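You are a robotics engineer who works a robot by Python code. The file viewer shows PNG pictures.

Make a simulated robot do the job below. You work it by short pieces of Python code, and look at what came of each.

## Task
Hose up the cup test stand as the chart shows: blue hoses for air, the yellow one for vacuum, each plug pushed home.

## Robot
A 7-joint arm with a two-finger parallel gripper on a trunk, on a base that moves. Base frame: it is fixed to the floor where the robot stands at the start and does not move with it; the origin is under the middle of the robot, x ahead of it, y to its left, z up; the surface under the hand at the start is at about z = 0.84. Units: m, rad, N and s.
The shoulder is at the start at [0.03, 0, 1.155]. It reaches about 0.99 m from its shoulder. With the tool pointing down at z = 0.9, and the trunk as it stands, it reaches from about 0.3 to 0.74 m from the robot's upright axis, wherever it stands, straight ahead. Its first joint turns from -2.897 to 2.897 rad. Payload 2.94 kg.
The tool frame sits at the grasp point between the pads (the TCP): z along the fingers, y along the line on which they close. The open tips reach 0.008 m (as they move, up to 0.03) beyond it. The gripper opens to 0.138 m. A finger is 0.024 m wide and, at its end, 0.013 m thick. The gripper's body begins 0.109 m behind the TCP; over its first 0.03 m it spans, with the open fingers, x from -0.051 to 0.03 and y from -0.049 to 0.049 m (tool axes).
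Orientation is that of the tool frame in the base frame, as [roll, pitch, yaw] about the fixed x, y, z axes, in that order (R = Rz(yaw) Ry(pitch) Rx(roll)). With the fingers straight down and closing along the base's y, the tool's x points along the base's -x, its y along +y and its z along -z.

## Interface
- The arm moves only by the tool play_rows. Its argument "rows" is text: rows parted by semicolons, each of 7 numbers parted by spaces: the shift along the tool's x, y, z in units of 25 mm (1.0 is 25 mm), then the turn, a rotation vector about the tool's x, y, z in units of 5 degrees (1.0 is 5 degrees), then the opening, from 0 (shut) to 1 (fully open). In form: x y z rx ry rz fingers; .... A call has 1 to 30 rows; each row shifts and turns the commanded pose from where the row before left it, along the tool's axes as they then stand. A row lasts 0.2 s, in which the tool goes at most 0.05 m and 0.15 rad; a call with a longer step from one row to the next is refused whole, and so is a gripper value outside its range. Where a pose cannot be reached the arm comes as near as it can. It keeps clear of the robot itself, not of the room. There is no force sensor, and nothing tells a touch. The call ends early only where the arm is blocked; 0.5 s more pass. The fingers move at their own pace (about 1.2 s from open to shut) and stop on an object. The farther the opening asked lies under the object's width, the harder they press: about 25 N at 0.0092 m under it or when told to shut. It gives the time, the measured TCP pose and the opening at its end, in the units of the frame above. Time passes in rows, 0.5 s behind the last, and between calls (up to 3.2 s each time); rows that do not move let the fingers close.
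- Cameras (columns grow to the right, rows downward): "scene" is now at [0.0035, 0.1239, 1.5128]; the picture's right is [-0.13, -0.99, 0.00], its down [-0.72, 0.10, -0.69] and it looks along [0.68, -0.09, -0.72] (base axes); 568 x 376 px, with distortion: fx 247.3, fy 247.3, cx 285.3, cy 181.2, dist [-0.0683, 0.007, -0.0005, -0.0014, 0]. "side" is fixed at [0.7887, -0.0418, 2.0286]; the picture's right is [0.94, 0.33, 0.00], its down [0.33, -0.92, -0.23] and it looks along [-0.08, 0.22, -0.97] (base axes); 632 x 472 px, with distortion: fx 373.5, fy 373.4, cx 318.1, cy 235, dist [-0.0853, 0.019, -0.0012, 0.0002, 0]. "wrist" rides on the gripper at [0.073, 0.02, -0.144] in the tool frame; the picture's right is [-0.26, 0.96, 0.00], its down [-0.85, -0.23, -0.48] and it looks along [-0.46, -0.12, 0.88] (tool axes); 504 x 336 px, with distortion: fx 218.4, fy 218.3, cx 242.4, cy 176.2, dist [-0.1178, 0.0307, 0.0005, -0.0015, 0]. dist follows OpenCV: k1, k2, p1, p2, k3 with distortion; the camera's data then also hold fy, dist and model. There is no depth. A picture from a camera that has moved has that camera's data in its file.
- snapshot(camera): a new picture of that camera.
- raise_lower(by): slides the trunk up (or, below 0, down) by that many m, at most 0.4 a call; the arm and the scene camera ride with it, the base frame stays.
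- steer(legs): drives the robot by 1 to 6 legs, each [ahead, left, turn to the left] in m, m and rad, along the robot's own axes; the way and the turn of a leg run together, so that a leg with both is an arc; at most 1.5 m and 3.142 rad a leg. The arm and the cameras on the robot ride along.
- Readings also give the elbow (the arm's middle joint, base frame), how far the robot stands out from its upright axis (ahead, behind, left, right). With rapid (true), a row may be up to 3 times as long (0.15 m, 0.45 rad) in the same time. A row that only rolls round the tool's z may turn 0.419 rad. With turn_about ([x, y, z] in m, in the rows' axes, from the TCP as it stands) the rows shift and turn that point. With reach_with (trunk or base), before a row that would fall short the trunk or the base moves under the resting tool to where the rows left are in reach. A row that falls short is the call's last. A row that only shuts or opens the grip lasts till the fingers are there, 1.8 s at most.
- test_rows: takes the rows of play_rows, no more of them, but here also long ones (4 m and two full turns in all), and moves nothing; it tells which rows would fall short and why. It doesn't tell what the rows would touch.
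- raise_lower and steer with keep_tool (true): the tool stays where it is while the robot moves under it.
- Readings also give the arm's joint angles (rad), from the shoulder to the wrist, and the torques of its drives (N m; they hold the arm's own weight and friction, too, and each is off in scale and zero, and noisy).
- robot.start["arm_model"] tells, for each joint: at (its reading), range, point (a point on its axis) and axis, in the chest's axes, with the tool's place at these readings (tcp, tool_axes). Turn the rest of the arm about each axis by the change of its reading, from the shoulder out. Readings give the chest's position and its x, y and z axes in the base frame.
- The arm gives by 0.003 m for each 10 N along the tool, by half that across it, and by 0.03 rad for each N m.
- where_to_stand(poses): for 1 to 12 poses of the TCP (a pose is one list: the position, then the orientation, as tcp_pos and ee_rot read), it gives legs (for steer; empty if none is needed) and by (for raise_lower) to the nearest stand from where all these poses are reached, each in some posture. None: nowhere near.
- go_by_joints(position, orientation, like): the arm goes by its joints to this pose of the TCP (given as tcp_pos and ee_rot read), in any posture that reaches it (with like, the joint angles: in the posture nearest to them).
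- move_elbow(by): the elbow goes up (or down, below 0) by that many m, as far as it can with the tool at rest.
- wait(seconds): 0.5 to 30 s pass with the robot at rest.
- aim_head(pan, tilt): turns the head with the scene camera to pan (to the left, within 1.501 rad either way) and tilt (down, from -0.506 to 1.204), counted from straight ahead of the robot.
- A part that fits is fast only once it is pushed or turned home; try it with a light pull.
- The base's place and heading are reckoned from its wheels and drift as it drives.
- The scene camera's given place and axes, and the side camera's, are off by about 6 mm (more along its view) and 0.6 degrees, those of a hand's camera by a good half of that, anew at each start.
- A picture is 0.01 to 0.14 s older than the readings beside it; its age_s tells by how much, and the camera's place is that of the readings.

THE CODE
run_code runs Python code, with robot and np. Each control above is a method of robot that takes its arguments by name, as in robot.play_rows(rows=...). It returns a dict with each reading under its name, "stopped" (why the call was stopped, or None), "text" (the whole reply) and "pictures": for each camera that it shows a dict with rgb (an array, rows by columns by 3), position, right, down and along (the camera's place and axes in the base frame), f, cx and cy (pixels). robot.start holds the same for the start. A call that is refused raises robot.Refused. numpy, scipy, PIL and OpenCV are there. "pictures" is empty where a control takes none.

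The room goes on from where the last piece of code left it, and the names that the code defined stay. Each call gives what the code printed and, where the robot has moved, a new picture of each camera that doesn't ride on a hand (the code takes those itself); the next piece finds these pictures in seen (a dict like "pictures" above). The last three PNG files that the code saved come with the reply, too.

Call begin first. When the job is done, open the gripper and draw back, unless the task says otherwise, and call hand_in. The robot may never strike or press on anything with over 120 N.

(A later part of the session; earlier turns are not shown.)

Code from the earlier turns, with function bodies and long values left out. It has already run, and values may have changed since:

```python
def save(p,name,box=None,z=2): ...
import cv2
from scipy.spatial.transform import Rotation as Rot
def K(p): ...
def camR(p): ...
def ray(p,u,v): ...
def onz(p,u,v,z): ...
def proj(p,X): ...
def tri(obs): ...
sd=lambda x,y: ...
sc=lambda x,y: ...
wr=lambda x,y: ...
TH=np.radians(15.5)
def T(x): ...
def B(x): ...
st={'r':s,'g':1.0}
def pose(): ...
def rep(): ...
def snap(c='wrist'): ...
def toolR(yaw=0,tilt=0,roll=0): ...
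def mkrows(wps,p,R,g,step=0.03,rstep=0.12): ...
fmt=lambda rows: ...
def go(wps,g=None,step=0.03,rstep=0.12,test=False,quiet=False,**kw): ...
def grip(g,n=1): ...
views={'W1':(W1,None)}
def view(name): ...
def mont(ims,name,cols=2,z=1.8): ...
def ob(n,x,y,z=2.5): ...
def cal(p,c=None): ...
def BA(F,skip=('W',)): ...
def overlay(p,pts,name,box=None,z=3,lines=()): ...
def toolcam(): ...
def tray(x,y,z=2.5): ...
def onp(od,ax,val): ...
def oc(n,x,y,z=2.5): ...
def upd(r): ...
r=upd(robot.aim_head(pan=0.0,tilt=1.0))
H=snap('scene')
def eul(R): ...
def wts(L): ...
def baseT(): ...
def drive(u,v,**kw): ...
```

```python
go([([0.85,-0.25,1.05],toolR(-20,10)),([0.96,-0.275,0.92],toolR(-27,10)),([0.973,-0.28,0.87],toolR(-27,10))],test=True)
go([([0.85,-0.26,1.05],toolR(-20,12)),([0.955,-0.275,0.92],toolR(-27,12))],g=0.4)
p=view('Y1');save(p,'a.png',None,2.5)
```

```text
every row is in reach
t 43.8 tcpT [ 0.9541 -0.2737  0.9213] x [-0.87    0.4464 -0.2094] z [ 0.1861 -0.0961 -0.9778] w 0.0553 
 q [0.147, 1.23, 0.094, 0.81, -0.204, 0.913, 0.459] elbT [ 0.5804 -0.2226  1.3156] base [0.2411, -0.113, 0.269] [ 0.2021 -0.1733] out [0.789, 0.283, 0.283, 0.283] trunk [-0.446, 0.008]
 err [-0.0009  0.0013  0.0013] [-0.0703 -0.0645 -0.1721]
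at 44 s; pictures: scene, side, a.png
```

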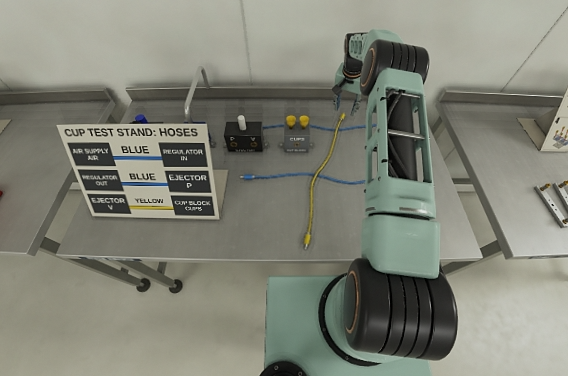

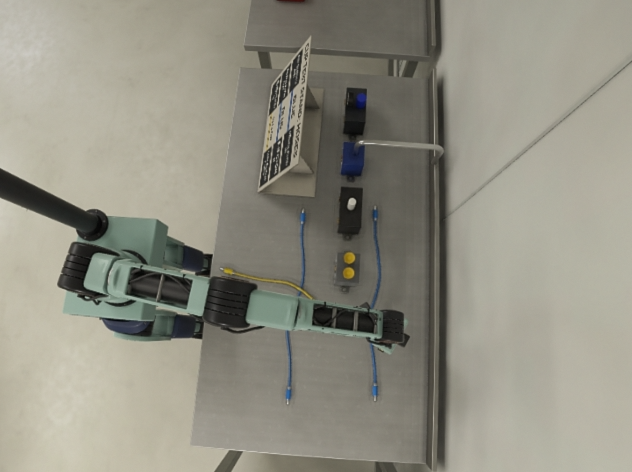

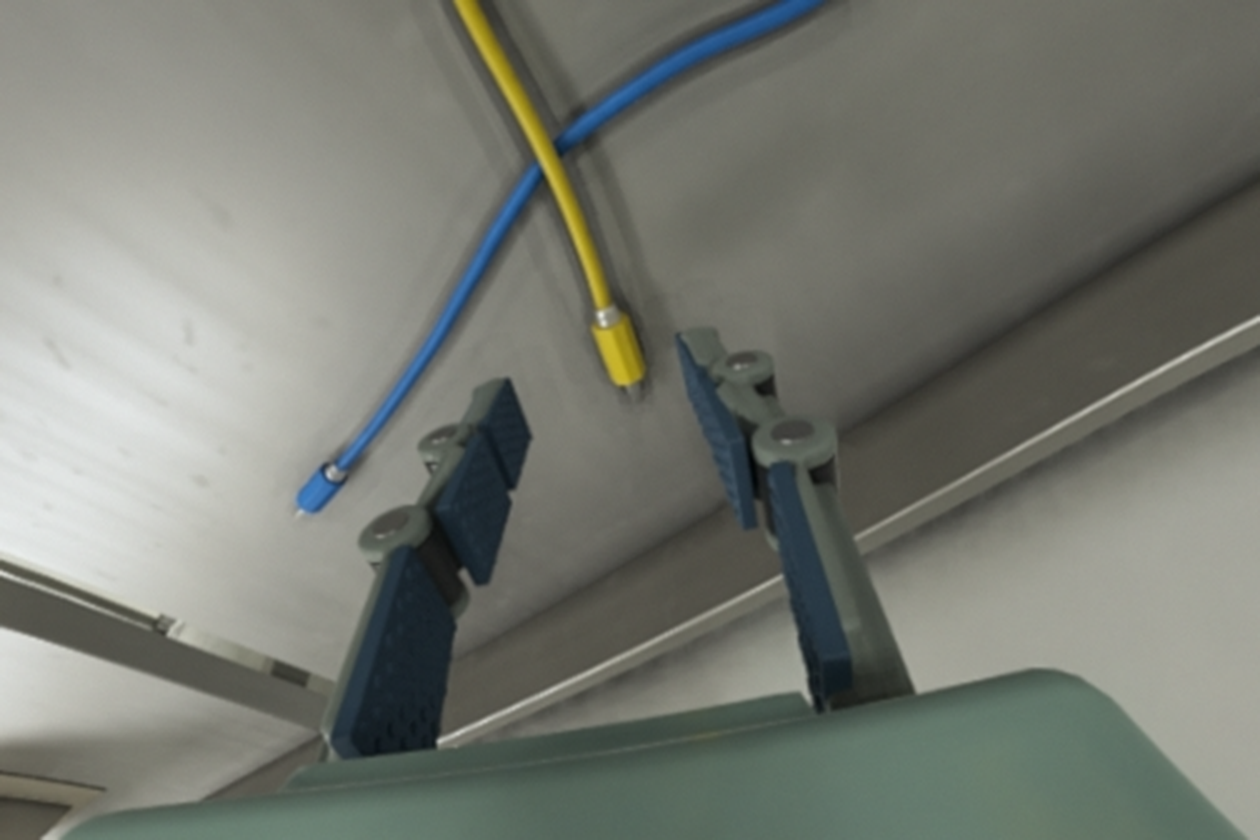

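```python
from scipy.optimize import minimize
from scipy import ndimage as ndi
SL=0.031;SR=0.0076
def dirv(yaw,pit=0): 
    a,b=np.radians([yaw,pit]);return np.array([np.cos(a)*np.cos(b),np.sin(a)*np.cos(b),np.sin(b)])
def circ(c,d,r,n=24):
    a=np.cross(d,[0,0.01,1]);a/=np.linalg.norm(a);b=np.cross(d,a);t=np.linspace(0,2*np.pi,n+1)
    return c+r*(np.outer(np.cos(t),a)+np.outer(np.sin(t),b))
def pluglines(c,d):  # base frame, c = sleeve centre
    return [circ(c-d*SL/2,d,SR),circ(c+d*SL/2,d,SR),circ(c+d*(SL/2+0.0135),d,0.003),circ(c-d*(SL/2+0.007),d,0.0048)]
def score(rgb,col):
    f=rgb.astype(float);r_,g_,b_=f[...,0],f[...,1],f[...,2]
    if col=='y': return np.clip((np.minimum(r_,g_)-b_-10)/70,0,1)
    if col=='b': return np.clip((b_-r_-5)/85,0,1)
def hullmask(p,pts,box,ss=8):
    uv=(proj(p,pts)-box[:2]+.5)*ss-.5
    m=np.zeros(((box[3]-box[1])*ss,(box[2]-box[0])*ss),np.uint8)
    cv2.fillConvexPoly(m,cv2.convexHull(np.round(uv*16).astype(np.int32)),255,cv2.LINE_AA,4)
    return cv2.resize(m.astype(np.float32)/255,(box[2]-box[0],box[3]-box[1]),interpolation=cv2.INTER_AREA)
def fitplug(pics,c0,yaw0,col,z=0.847,name='b.png',free=()):
    ps=[cal(p) for p in pics];boxes=[];scs=[]
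    for p in ps:
        c=proj(p,B([c0[0],c0[1],z])).astype(int);bx=(max(c[0]-35,0),max(c[1]-35,0),min(c[0]+35,504),min(c[1]+35,336));boxes.append(bx)
        scs.append(score(p['rgb'],col)[bx[1]:bx[3],bx[0]:bx[2]])
    def mod(x): return B([x[0]/1000,x[1]/1000,z+(x[3]/1000 if 'z' in free else 0)]),B(dirv(x[2],x[4] if 'p' in free else 0))
    def cost(x):
        c,d=mod(x);e=0
        for p,bx,sc_ in zip(ps,boxes,scs):
            m=hullmask(p,np.r_[circ(c-d*SL/2,d,SR),circ(c+d*SL/2,d,SR)],bx)
            m=m*(1-hullmask(p,np.r_[circ(c-d*SL/2,d,0.0048),circ(c-d*(SL/2+0.007),d,0.0048)],bx)*((p['position']-c+d*SL/2)@d<0))
            m=ndi.gaussian_filter(m,0.7)
            e+=((m-sc_)**2).sum()
        return e
    x0=np.array([c0[0]*1000,c0[1]*1000,yaw0,0,0.])
    so=minimize(cost,x0,method='Nelder-Mead',options=dict(initial_simplex=np.r_[[x0],x0+np.diag([3,3,5,2,4])],xatol=0.05,fatol=0.01,maxfev=600))
    c,d=mod(so.x);print('plug',T(c),'yaw %.1f'%so.x[2],'pitch %.1f'%(so.x[4] if 'p' in free else 0),'cost %.1f'%so.fun)
    mont([np.array(overlay(p,[],None,bx,9,pluglines(c,d))) for p,bx in zip(ps,boxes)],name,2,1)
    return T(c),so.x[2]
a=T(onz(*oc('Y1',611,322),0.847));b=T(onz(*oc('Y1',627,375),0.847));print(a,b)
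c,yw=fitplug([views['Y1'][0]],(a+b)/2,np.degrees(np.arctan2(*(b-a)[1::-1])),'y')
fitplug([views[n][0] for n in ('A','B','C','E')],[0.676,0.091],90,'b',name='c.png',free=('z',))
```

```text
[ 0.9658 -0.271   0.847 ] [ 0.9895 -0.2827  0.847 ]
plug [ 0.9771 -0.277   0.847 ] yaw -24.1 pitch 0.0 cost 142.9
plug [0.6775 0.091  0.8431] yaw 89.3 pitch 0.0 cost 507.1
at 44 s; pictures: b.png, c.png
```

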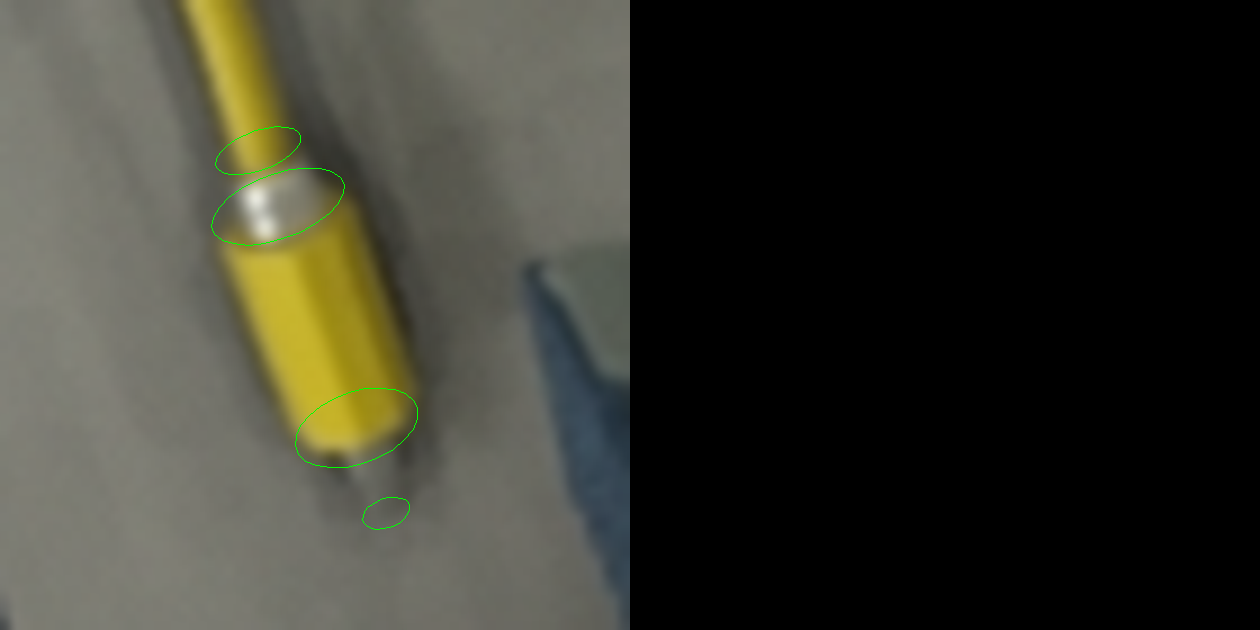

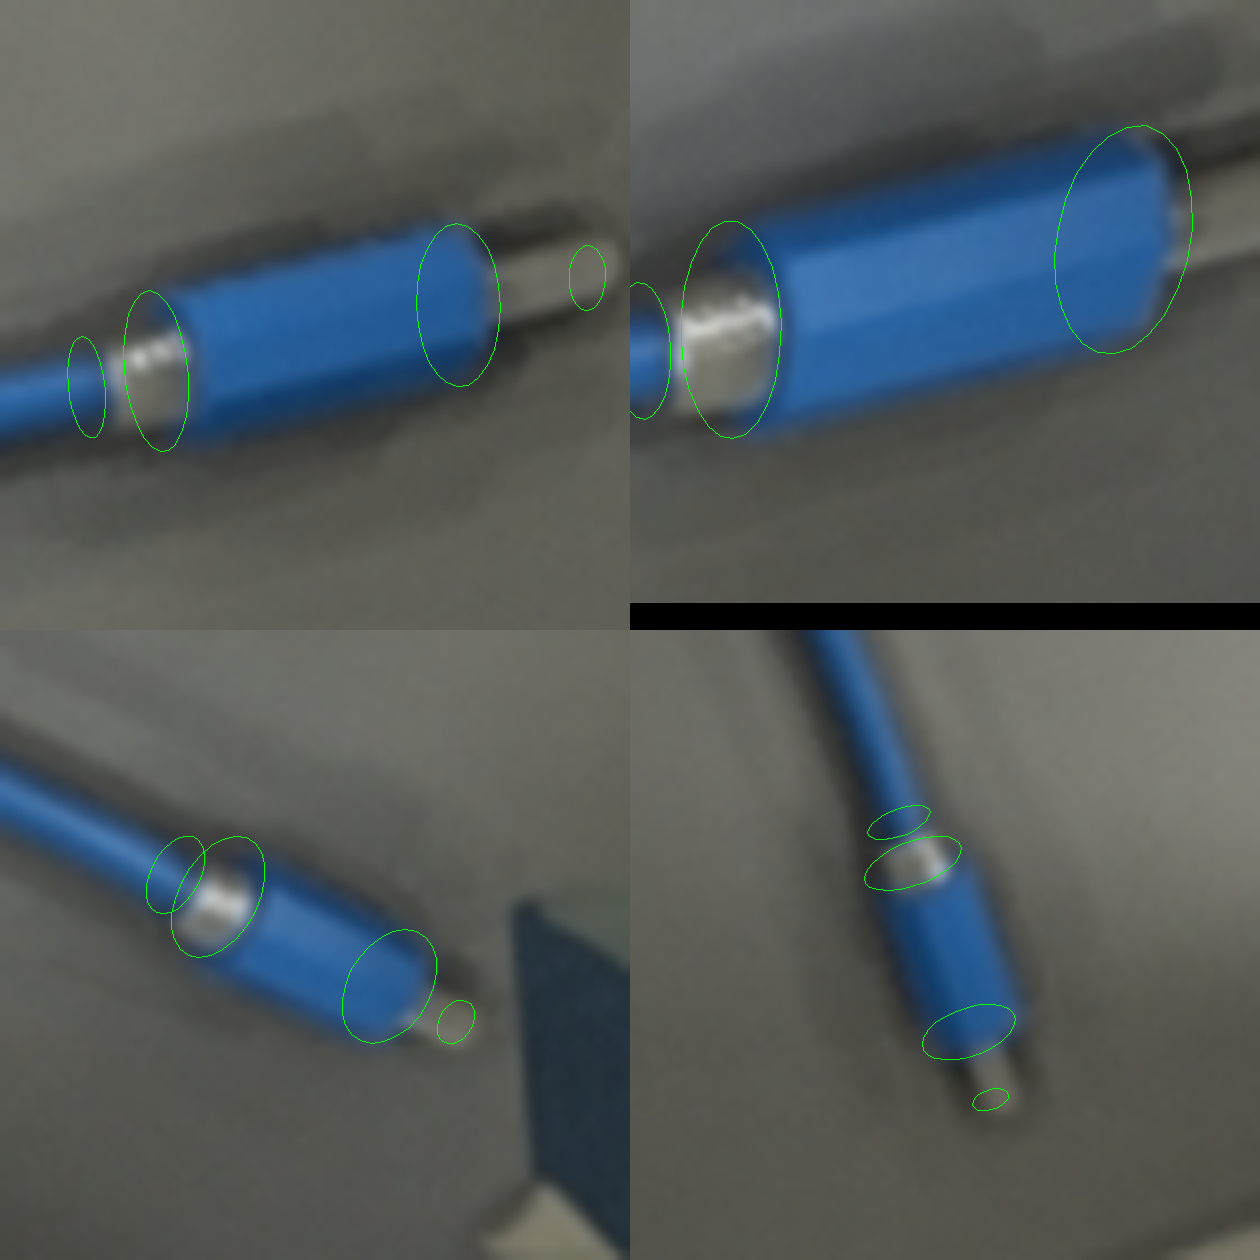

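```python
SL=0.028;SR=0.0074;TIP=0.016
def pluglines(c,d): return [circ(c-d*SL/2,d,SR),circ(c+d*SL/2,d,SR),circ(c+d*(SL/2+TIP),d,0.003),circ(c-d*(SL/2+0.006),d,0.0048)]
ZP=0.845
c,yw=fitplug([views['Y1'][0]],c,yw,'y',z=ZP)
def grasppose(c,yw,tilt,back=0.004,clr=0.001):
    t=np.radians(tilt);zt=0.84+0.029*np.cos(t)+0.012*abs(np.sin(t))+clr
    d=dirv(yw);g=np.array([c[0],c[1],0])-d*back-d*(zt-0.847)*np.tan(t);g[2]=zt
    return g,toolR(yw,tilt)
g,Rg=grasppose(c,yw,10)
go((g+[0,0,0.02],Rg),g=0.25);go((g,Rg),step=0.01)
p1=view('t1')
grip(0);r=upd(robot.wait(seconds=0.5));rep()
p2=view('t2')
mont([p1['rgb'][60:260,140:340],p2['rgb'][60:260,140:340]],'a.png',2,3.5)
```

```text
plug [ 0.978  -0.2776  0.845 ] yaw -24.1 pitch 0.0 cost 133.3
t 44.7 tcpT [ 0.9723 -0.2741  0.8925] x [-0.8993  0.4028 -0.1702] z [ 0.1551 -0.0699 -0.9854] w 0.0341 
 q [0.147, 1.442, 0.124, 0.456, -0.194, 1.087, 0.354] elbT [ 0.5876 -0.2227  1.2392] base [0.2411, -0.113, 0.269] [ 0.2021 -0.1733] out [0.805, 0.283, 0.283, 0.283] trunk [-0.446, 0.008]
 err [0.0019 0.0001 0.0009] [ 0.0617  0.1942 -0.0537]
t 45.7 tcpT [ 0.9702 -0.2762  0.8712] x [-0.899   0.4027 -0.1721] z [ 0.1564 -0.0718 -0.9851] w 0.0341 
 q [0.147, 1.471, 0.12, 0.456, -0.194, 1.058, 0.356] elbT [ 0.5877 -0.2228  1.2274] base [0.241, -0.113, 0.269] [ 0.202  -0.1733] out [0.803, 0.283, 0.283, 0.283] trunk [-0.446, 0.008]
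 err [-0.0002 -0.002  -0.0004] [-0.0462  0.1169 -0.0655]
width 0.0147
t 46.9 tcpT [ 0.9698 -0.2752  0.8697] x [-0.899   0.4005 -0.1771] z [ 0.1628 -0.0697 -0.9842] w 0.0147 
 q [0.148, 1.452, 0.12, 0.496, -0.194, 1.028, 0.361] elbT [ 0.5907 -0.2232  1.2329] base [0.2411, -0.113, 0.269] [ 0.2021 -0.1733] out [0.802, 0.283, 0.283, 0.283] trunk [-0.446, 0.008]
at 47 s; pictures: scene, side, b.png, a.png
```

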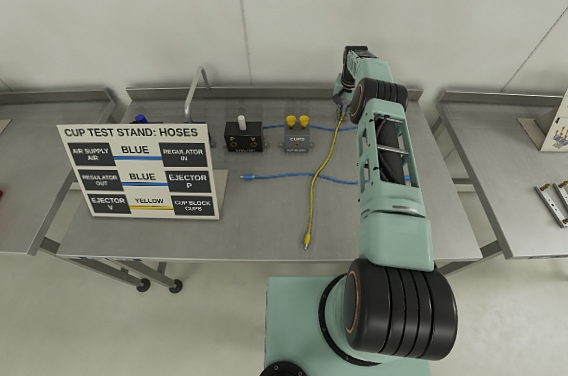

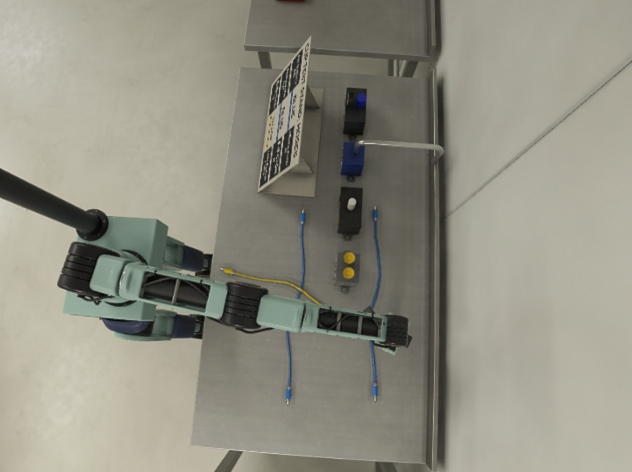

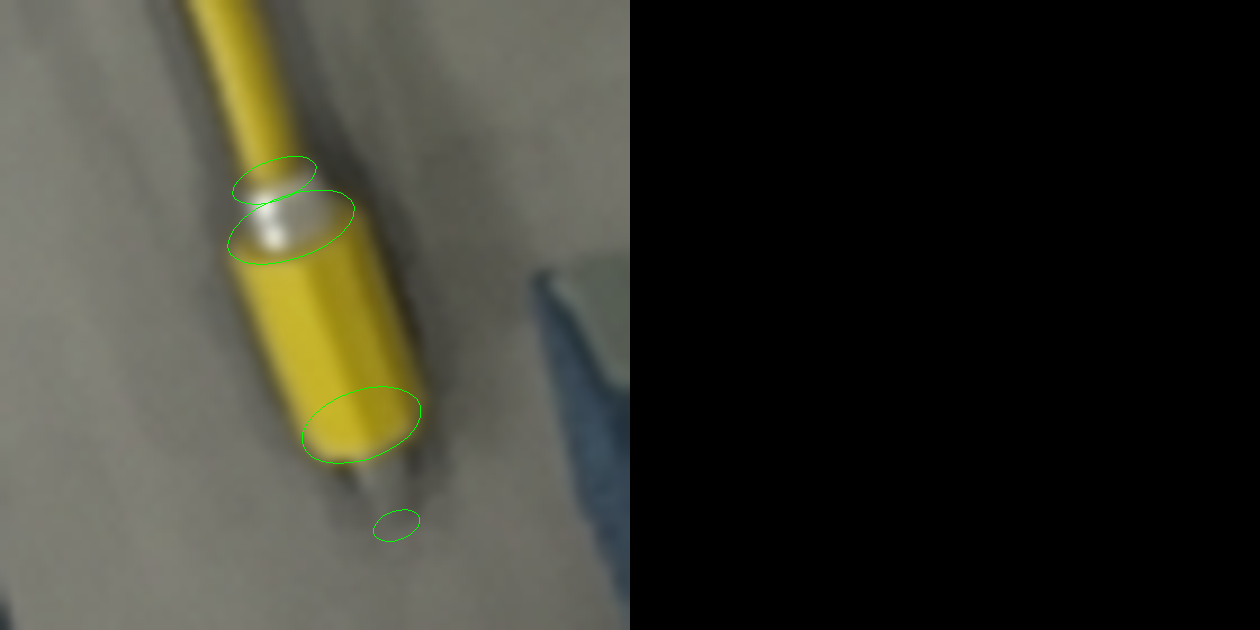

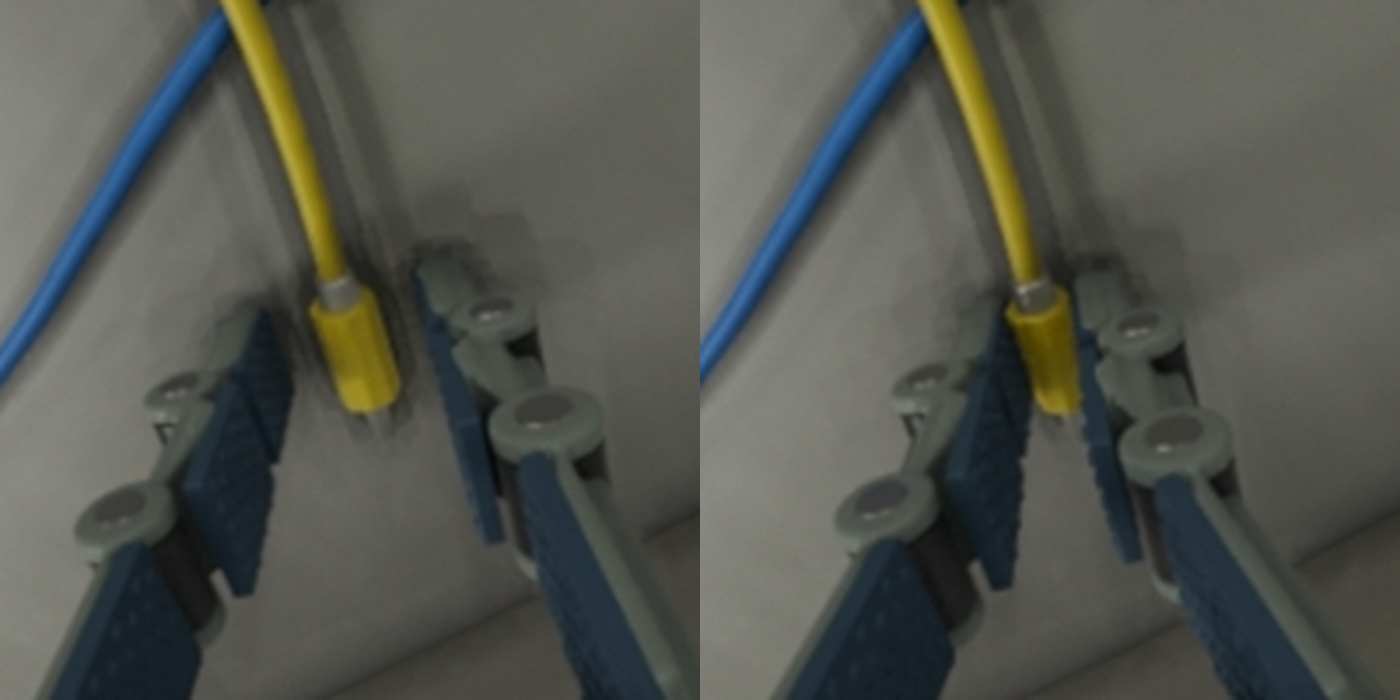

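```python
path=[([0.96,-0.275,0.90],toolR(-24,10)),([0.90,-0.27,1.0],toolR(-24,15)),([0.78,-0.26,1.15],toolR(-30,10)),([0.68,-0.38,1.15],toolR(-55,10))]
go(path,test=True)
go(path,step=0.025)
p=view('t');save(p,'a.png',None,2)
save(snap('side'),'b.png',(180,160,460,460),3)
```

```text
every row is in reach
t 51.8 tcpT [ 0.6804 -0.381   1.1498] x [-0.5693  0.8031 -0.1761] z [ 0.0989 -0.1457 -0.9844] w 0.0147 
 q [0.353, 0.284, -0.033, 1.808, -0.112, 0.902, 0.634] elbT [ 0.3565 -0.219   1.5608] base [0.241, -0.113, 0.269] [ 0.202  -0.1733] out [0.524, 0.283, 0.283, 0.283] trunk [-0.446, 0.008]
 err [ 0.0004 -0.001  -0.0002] [-0.2323  0.0843  0.297 ]
at 52 s; pictures: scene, side, a.png, b.png
```

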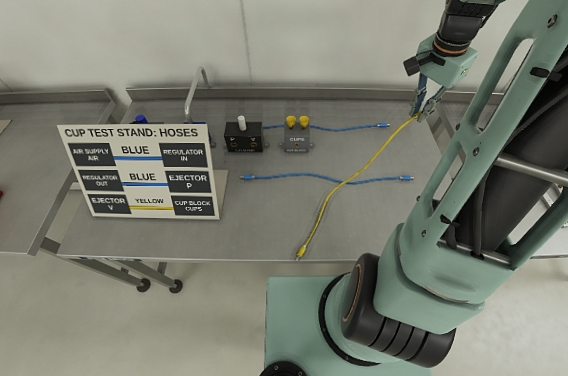

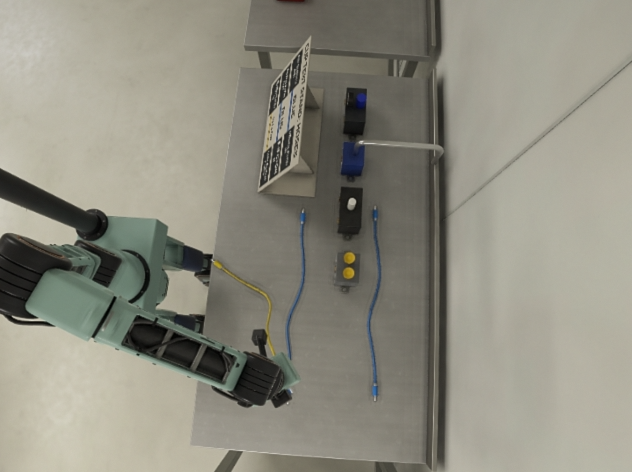

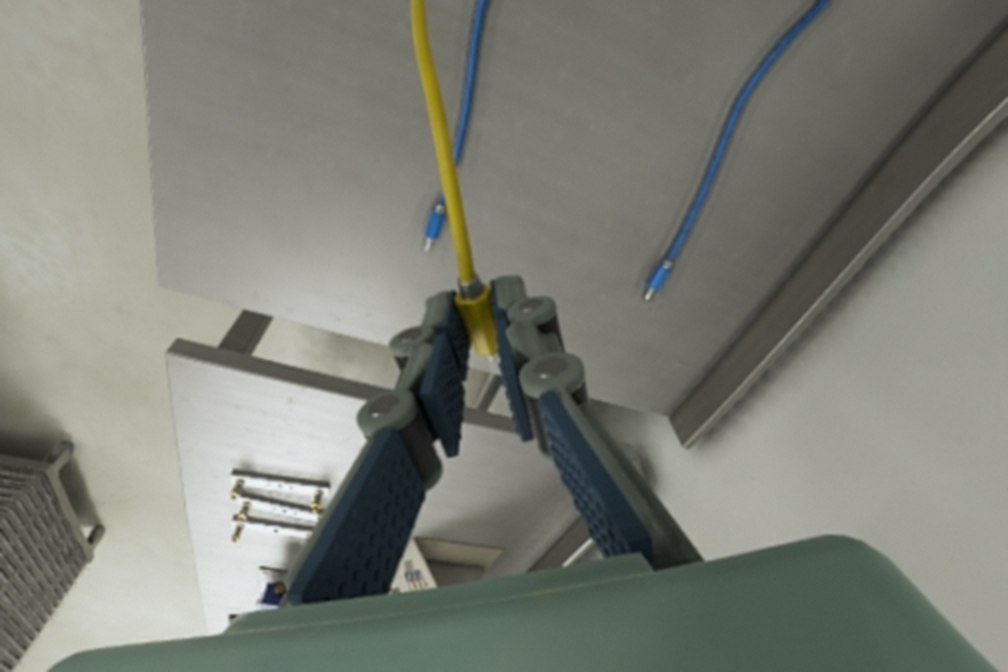

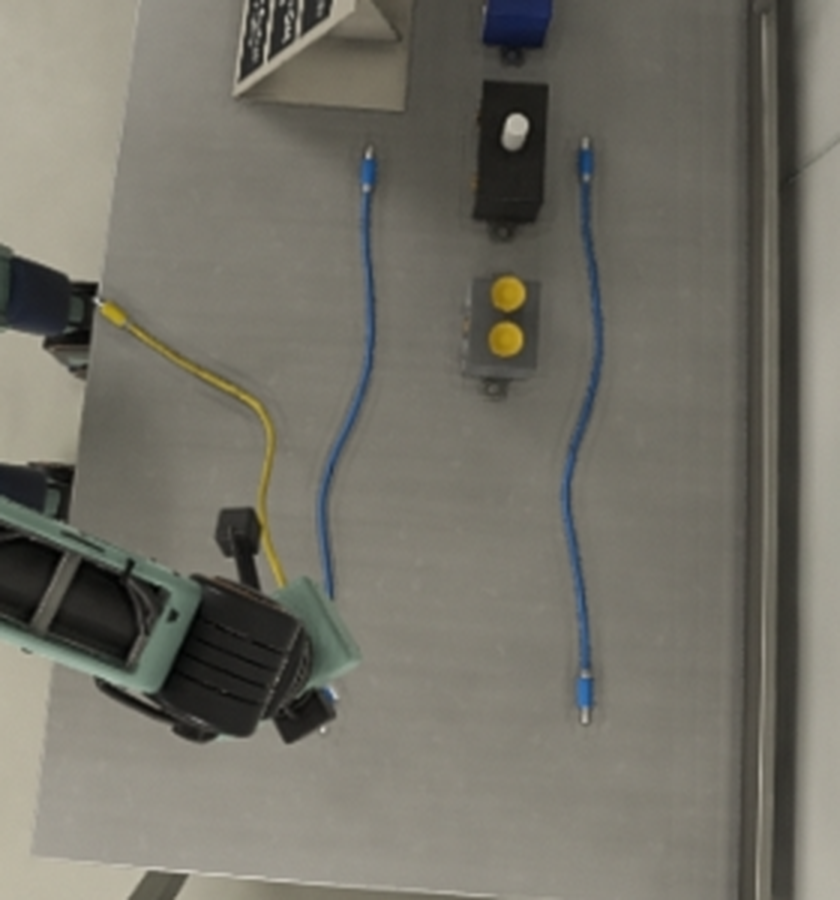

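```python
path=[([0.80,-0.38,1.17],toolR(-40,20)),([0.85,-0.40,1.17],toolR(-40,25))]
go(path,test=True)
go(path,step=0.025)
save(snap('side'),'b.png',(180,160,460,460),3)
```

```text
every row is in reach
t 54.1 tcpT [ 0.8498 -0.4003  1.1702] x [-0.6918  0.5864 -0.4214] z [ 0.3238 -0.2697 -0.9069] w 0.0147 
 q [0.293, 0.545, 0.017, 1.408, -0.248, 0.803, 0.559] elbT [ 0.4375 -0.2334  1.5172] base [0.2411, -0.113, 0.269] [ 0.2021 -0.1733] out [0.679, 0.283, 0.283, 0.283] trunk [-0.446, 0.008]
 err [-0.0002 -0.0003  0.0002] [ 0.1919 -0.062  -0.1989]
at 54 s; pictures: scene, side, b.png
```

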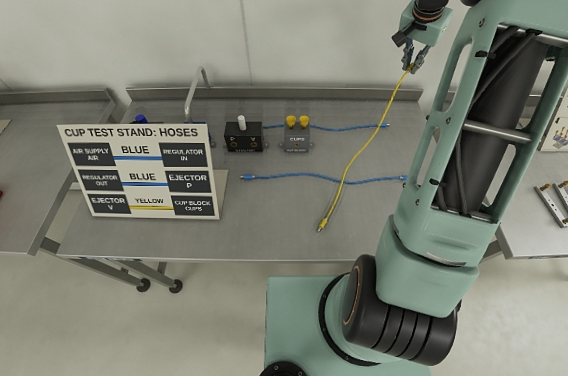

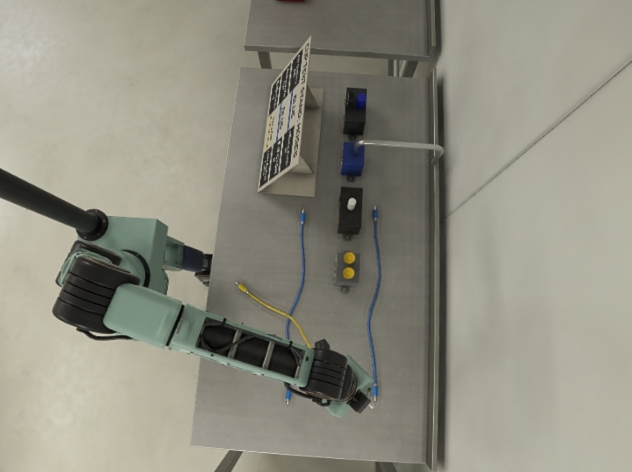

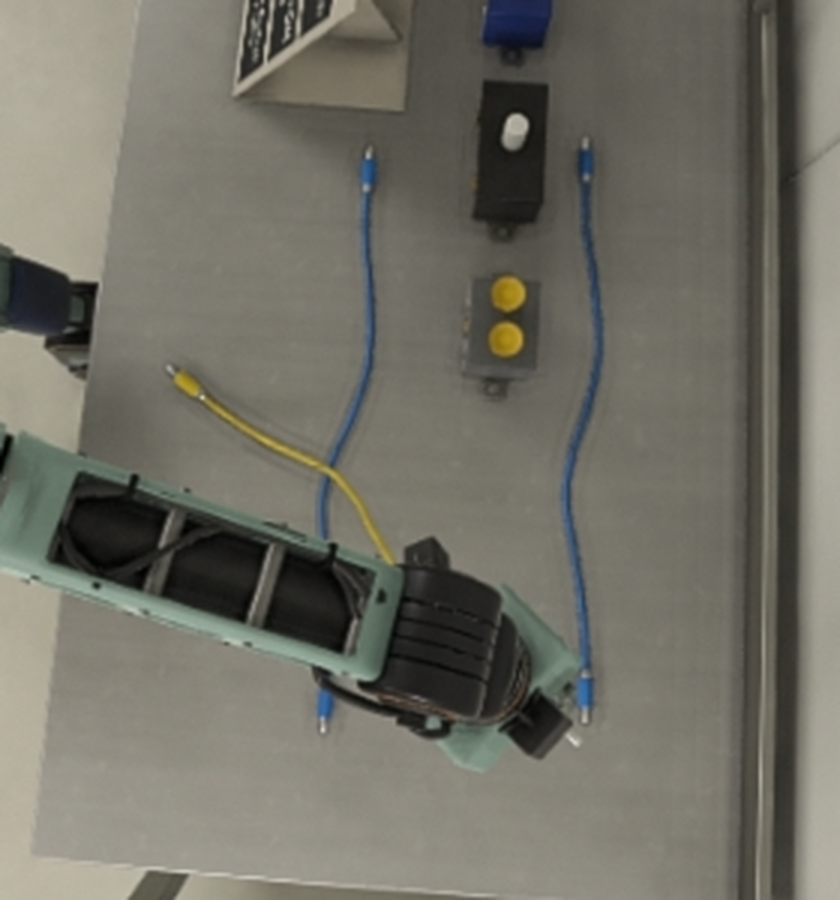

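```python
path=[([0.75,-0.52,1.17],toolR(-58,25)),([0.62,-0.59,1.17],toolR(-78,25)),([0.50,-0.61,1.15],toolR(-92,20)),([0.49,-0.58,1.0],toolR(-92,15))]
go(path,test=True)
go(path,step=0.025)
save(snap('side'),'b.png',(180,160,460,460),3)
```

```text
every row is in reach
t 59.6 tcpT [ 0.4914 -0.5795  1.0002] x [ 0.037   0.9639 -0.2638] z [-0.0137 -0.2635 -0.9646] w 0.0147 
 q [0.67, 0.494, -0.278, 2.049, -0.108, 0.414, 0.801] elbT [ 0.3808 -0.3031  1.5273] base [0.2411, -0.113, 0.269] [ 0.2021 -0.1733] out [0.346, 0.283, 0.283, 0.427] trunk [-0.446, 0.008]
 err [0.0014 0.0005 0.0002] [-0.2905  0.2095 -0.2495]
at 60 s; pictures: scene, side, b.png
```

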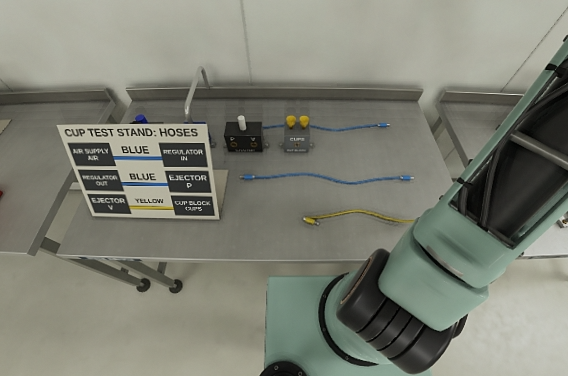

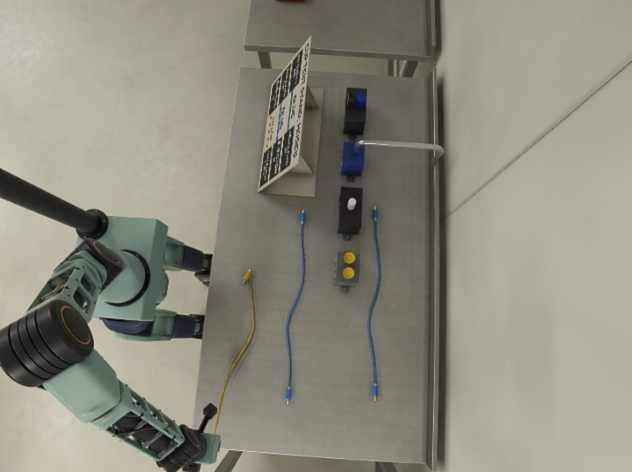

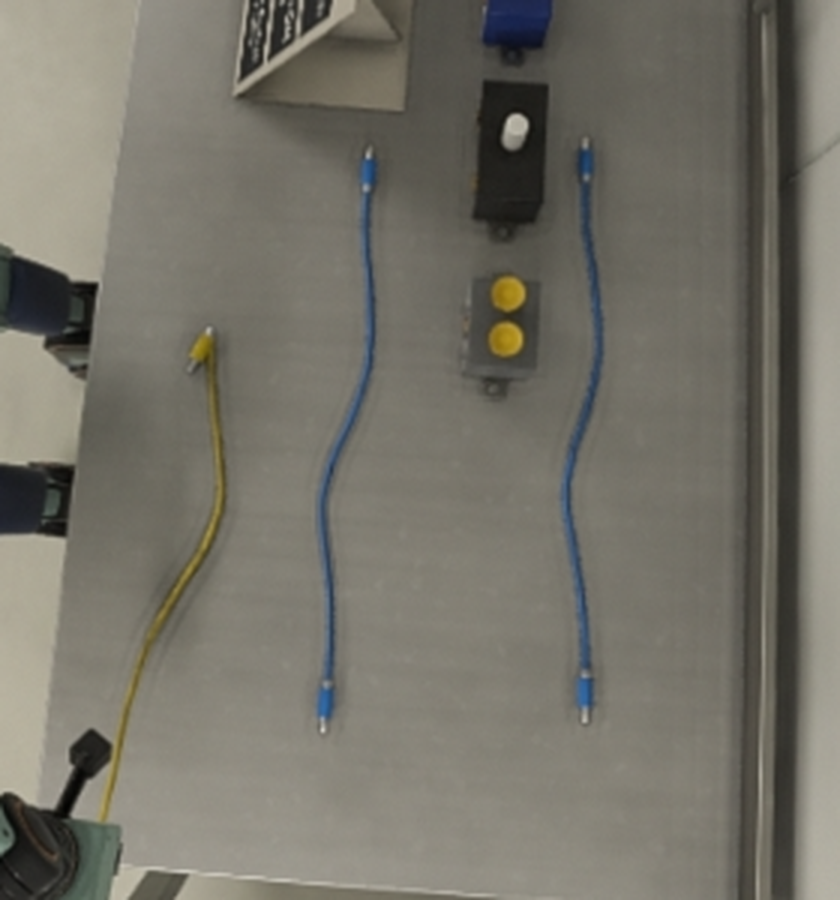

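```python
p=view('t');save(p,'a.png',None,2)
path=[([0.50,-0.55,0.92],toolR(-92,10)),([0.50,-0.53,0.885],toolR(-92,10))]
go(path,step=0.02)
go(([0.50,-0.53,0.8725],toolR(-92,10)),step=0.01)
grip(0.3)
go(([0.50,-0.53,0.95],toolR(-92,10)))
p=view('t');save(p,'c.png',None,2)
save(snap('side'),'b.png',(180,160,460,460),3)
```

```text
t 61.5 tcpT [ 0.4988 -0.5297  0.8863] x [ 0.0299  0.9844 -0.1731] z [-0.0047 -0.1731 -0.9849] w 0.0147 
 q [0.707, 0.733, -0.175, 2.084, -0.009, 0.208, 0.78] elbT [ 0.4288 -0.3507  1.4689] base [0.2411, -0.113, 0.269] [ 0.2021 -0.1733] out [0.35, 0.283, 0.283, 0.388] trunk [-0.446, 0.008]
 err [-0.0012  0.0003  0.0013] [ 0.0294 -0.0344  0.2685]
t 62.2 tcpT [ 0.4996 -0.5313  0.8723] x [ 0.0299  0.9848 -0.1712] z [-0.0026 -0.1712 -0.9852] w 0.0147 
 q [0.71, 0.768, -0.169, 2.072, -0.003, 0.183, 0.78] elbT [ 0.4348 -0.3564  1.4594] base [0.2411, -0.113, 0.269] [ 0.2021 -0.1733] out [0.351, 0.283, 0.283, 0.388] trunk [-0.446, 0.008]
 err [-0.0004 -0.0013 -0.0002] [ 0.1403 -0.151   0.2883]
width 0.0416
t 64.1 tcpT [ 0.5004 -0.5284  0.9503] x [ 0.0407  0.9846 -0.1702] z [-0.0054 -0.1701 -0.9854] w 0.0416 
 q [0.672, 0.567, -0.211, 2.105, -0.01, 0.354, 0.775] elbT [ 0.4007 -0.3167  1.5125] base [0.241, -0.113, 0.269] [ 0.202  -0.1733] out [0.353, 0.283, 0.283, 0.387] trunk [-0.446, 0.008]
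 err [0.0004 0.0016 0.0003] [ 0.1988 -0.0975 -0.3519]
at 64 s; pictures: scene, side, a.png, c.png, b.png
```

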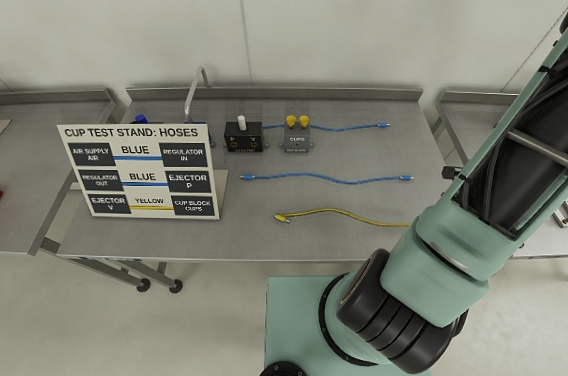

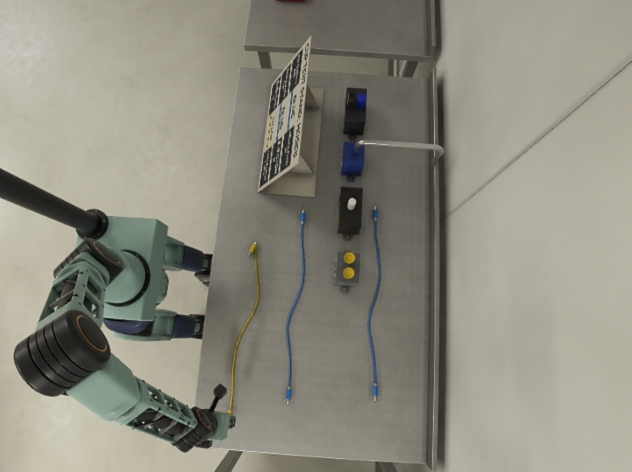

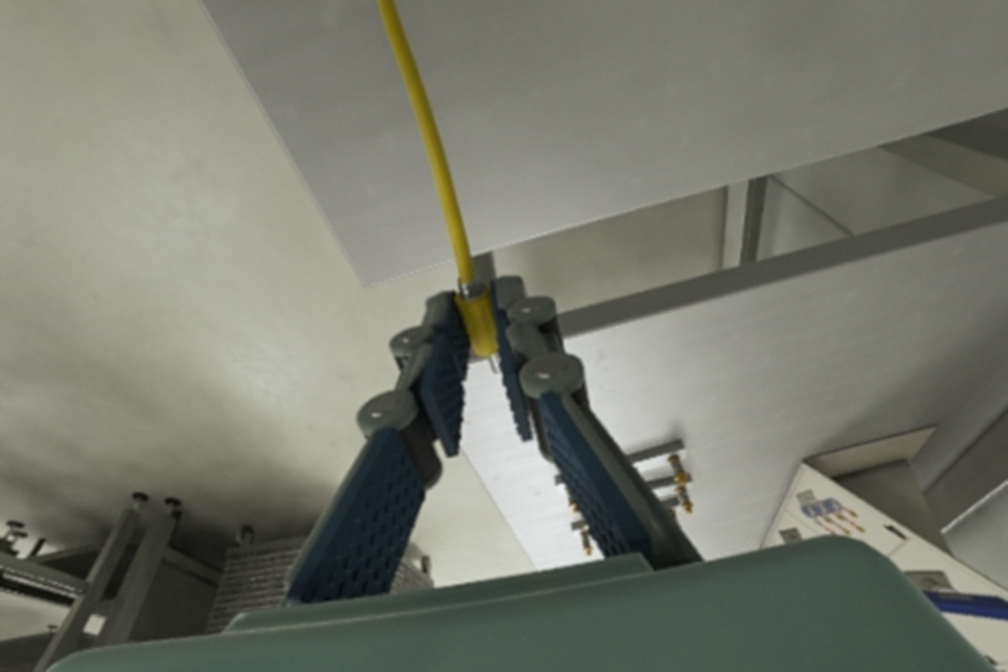

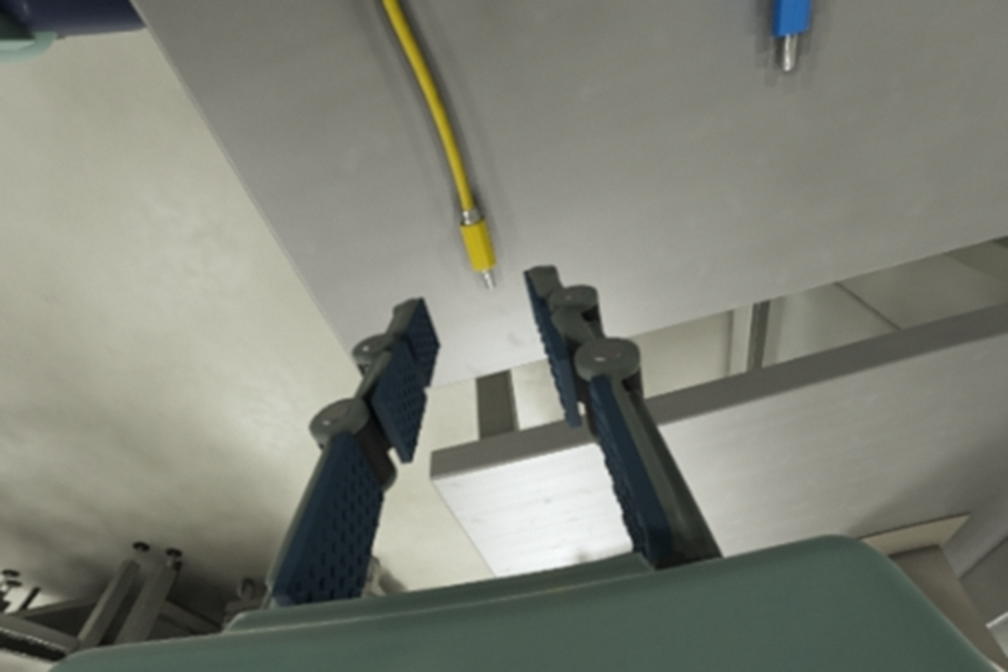

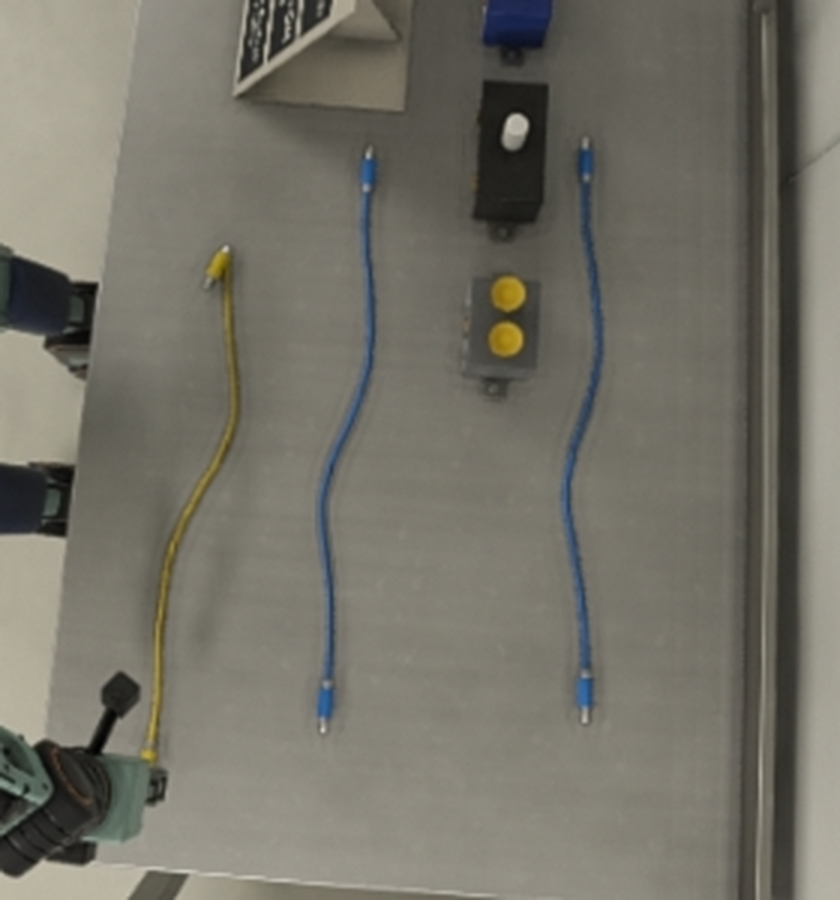

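```python
go([([0.52,-0.50,1.1],toolR(-80,5)),([0.70,-0.2,1.23],toolR(0,0))],g=1.0)
drive(0.20,0.25)
go([([0.78,0.30,1.16],toolR(0,0))])
p=view('H1');save(p,'a.png',None,2.5)
go([([0.78,0.47,1.16],toolR(0,0))])
p=view('H2');save(p,'b.png',None,2.5)
```

```text
t 68.2 tcpT [ 0.701  -0.1998  1.2288] x [-1.     -0.0051  0.006 ] z [-0.006  -0.0036 -1.    ] w 0.1378 
 q [0.314, 0.271, 0.319, 1.59, -0.093, 1.3, 0.016] elbT [ 0.3562 -0.2022  1.5643] base [0.241, -0.113, 0.269] [ 0.202  -0.1733] out [0.551, 0.283, 0.283, 0.283] trunk [-0.446, 0.008]
 err [ 0.001   0.0002 -0.0012] [-0.2067  0.3433  0.2909]
t 72.3 tcpT [0.6993 0.2244 1.2294] x [-1.      0.0059  0.001 ] z [-0.001  -0.0026 -1.    ] w 0.1378 
 q [0.316, 0.269, 0.319, 1.593, -0.089, 1.295, 0.016] elbT [0.3535 0.2255 1.5648] base [0.1247, 0.3014, 0.262] [0.2007 0.2571] out [0.551, 0.283, 0.283, 0.283] trunk [-0.446, 0.008]
t 73.7 tcpT [0.7801 0.2997 1.1587] x [-1.      0.0039  0.003 ] z [-0.003  -0.0026 -1.    ] w 0.1378 
 q [0.122, 0.553, 0.323, 1.381, -0.18, 1.241, 0.211] elbT [0.4478 0.238  1.5173] base [0.1248, 0.3011, 0.262] [0.2007 0.2568] out [0.632, 0.283, 0.283, 0.283] trunk [-0.446, 0.008]
 err [ 0.0001 -0.0003 -0.0013] [-0.1482  0.1722 -0.2251]
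t 75.4 tcpT [0.7774 0.47   1.1618] x [-1.     -0.0001 -0.004 ] z [ 0.004   0.0006 -1.    ] w 0.1378 
 q [-0.185, 0.656, 0.335, 1.206, -0.211, 1.309, 0.501] elbT [0.4702 0.3075 1.4904] base [0.1248, 0.3011, 0.262] [0.2007 0.2568] out [0.627, 0.283, 0.312, 0.283] trunk [-0.446, 0.008]
 err [-0.0026 -0.      0.0018] [ 0.034  -0.2292  0.0039]
at 75 s; pictures: scene, side, a.png, b.png
```

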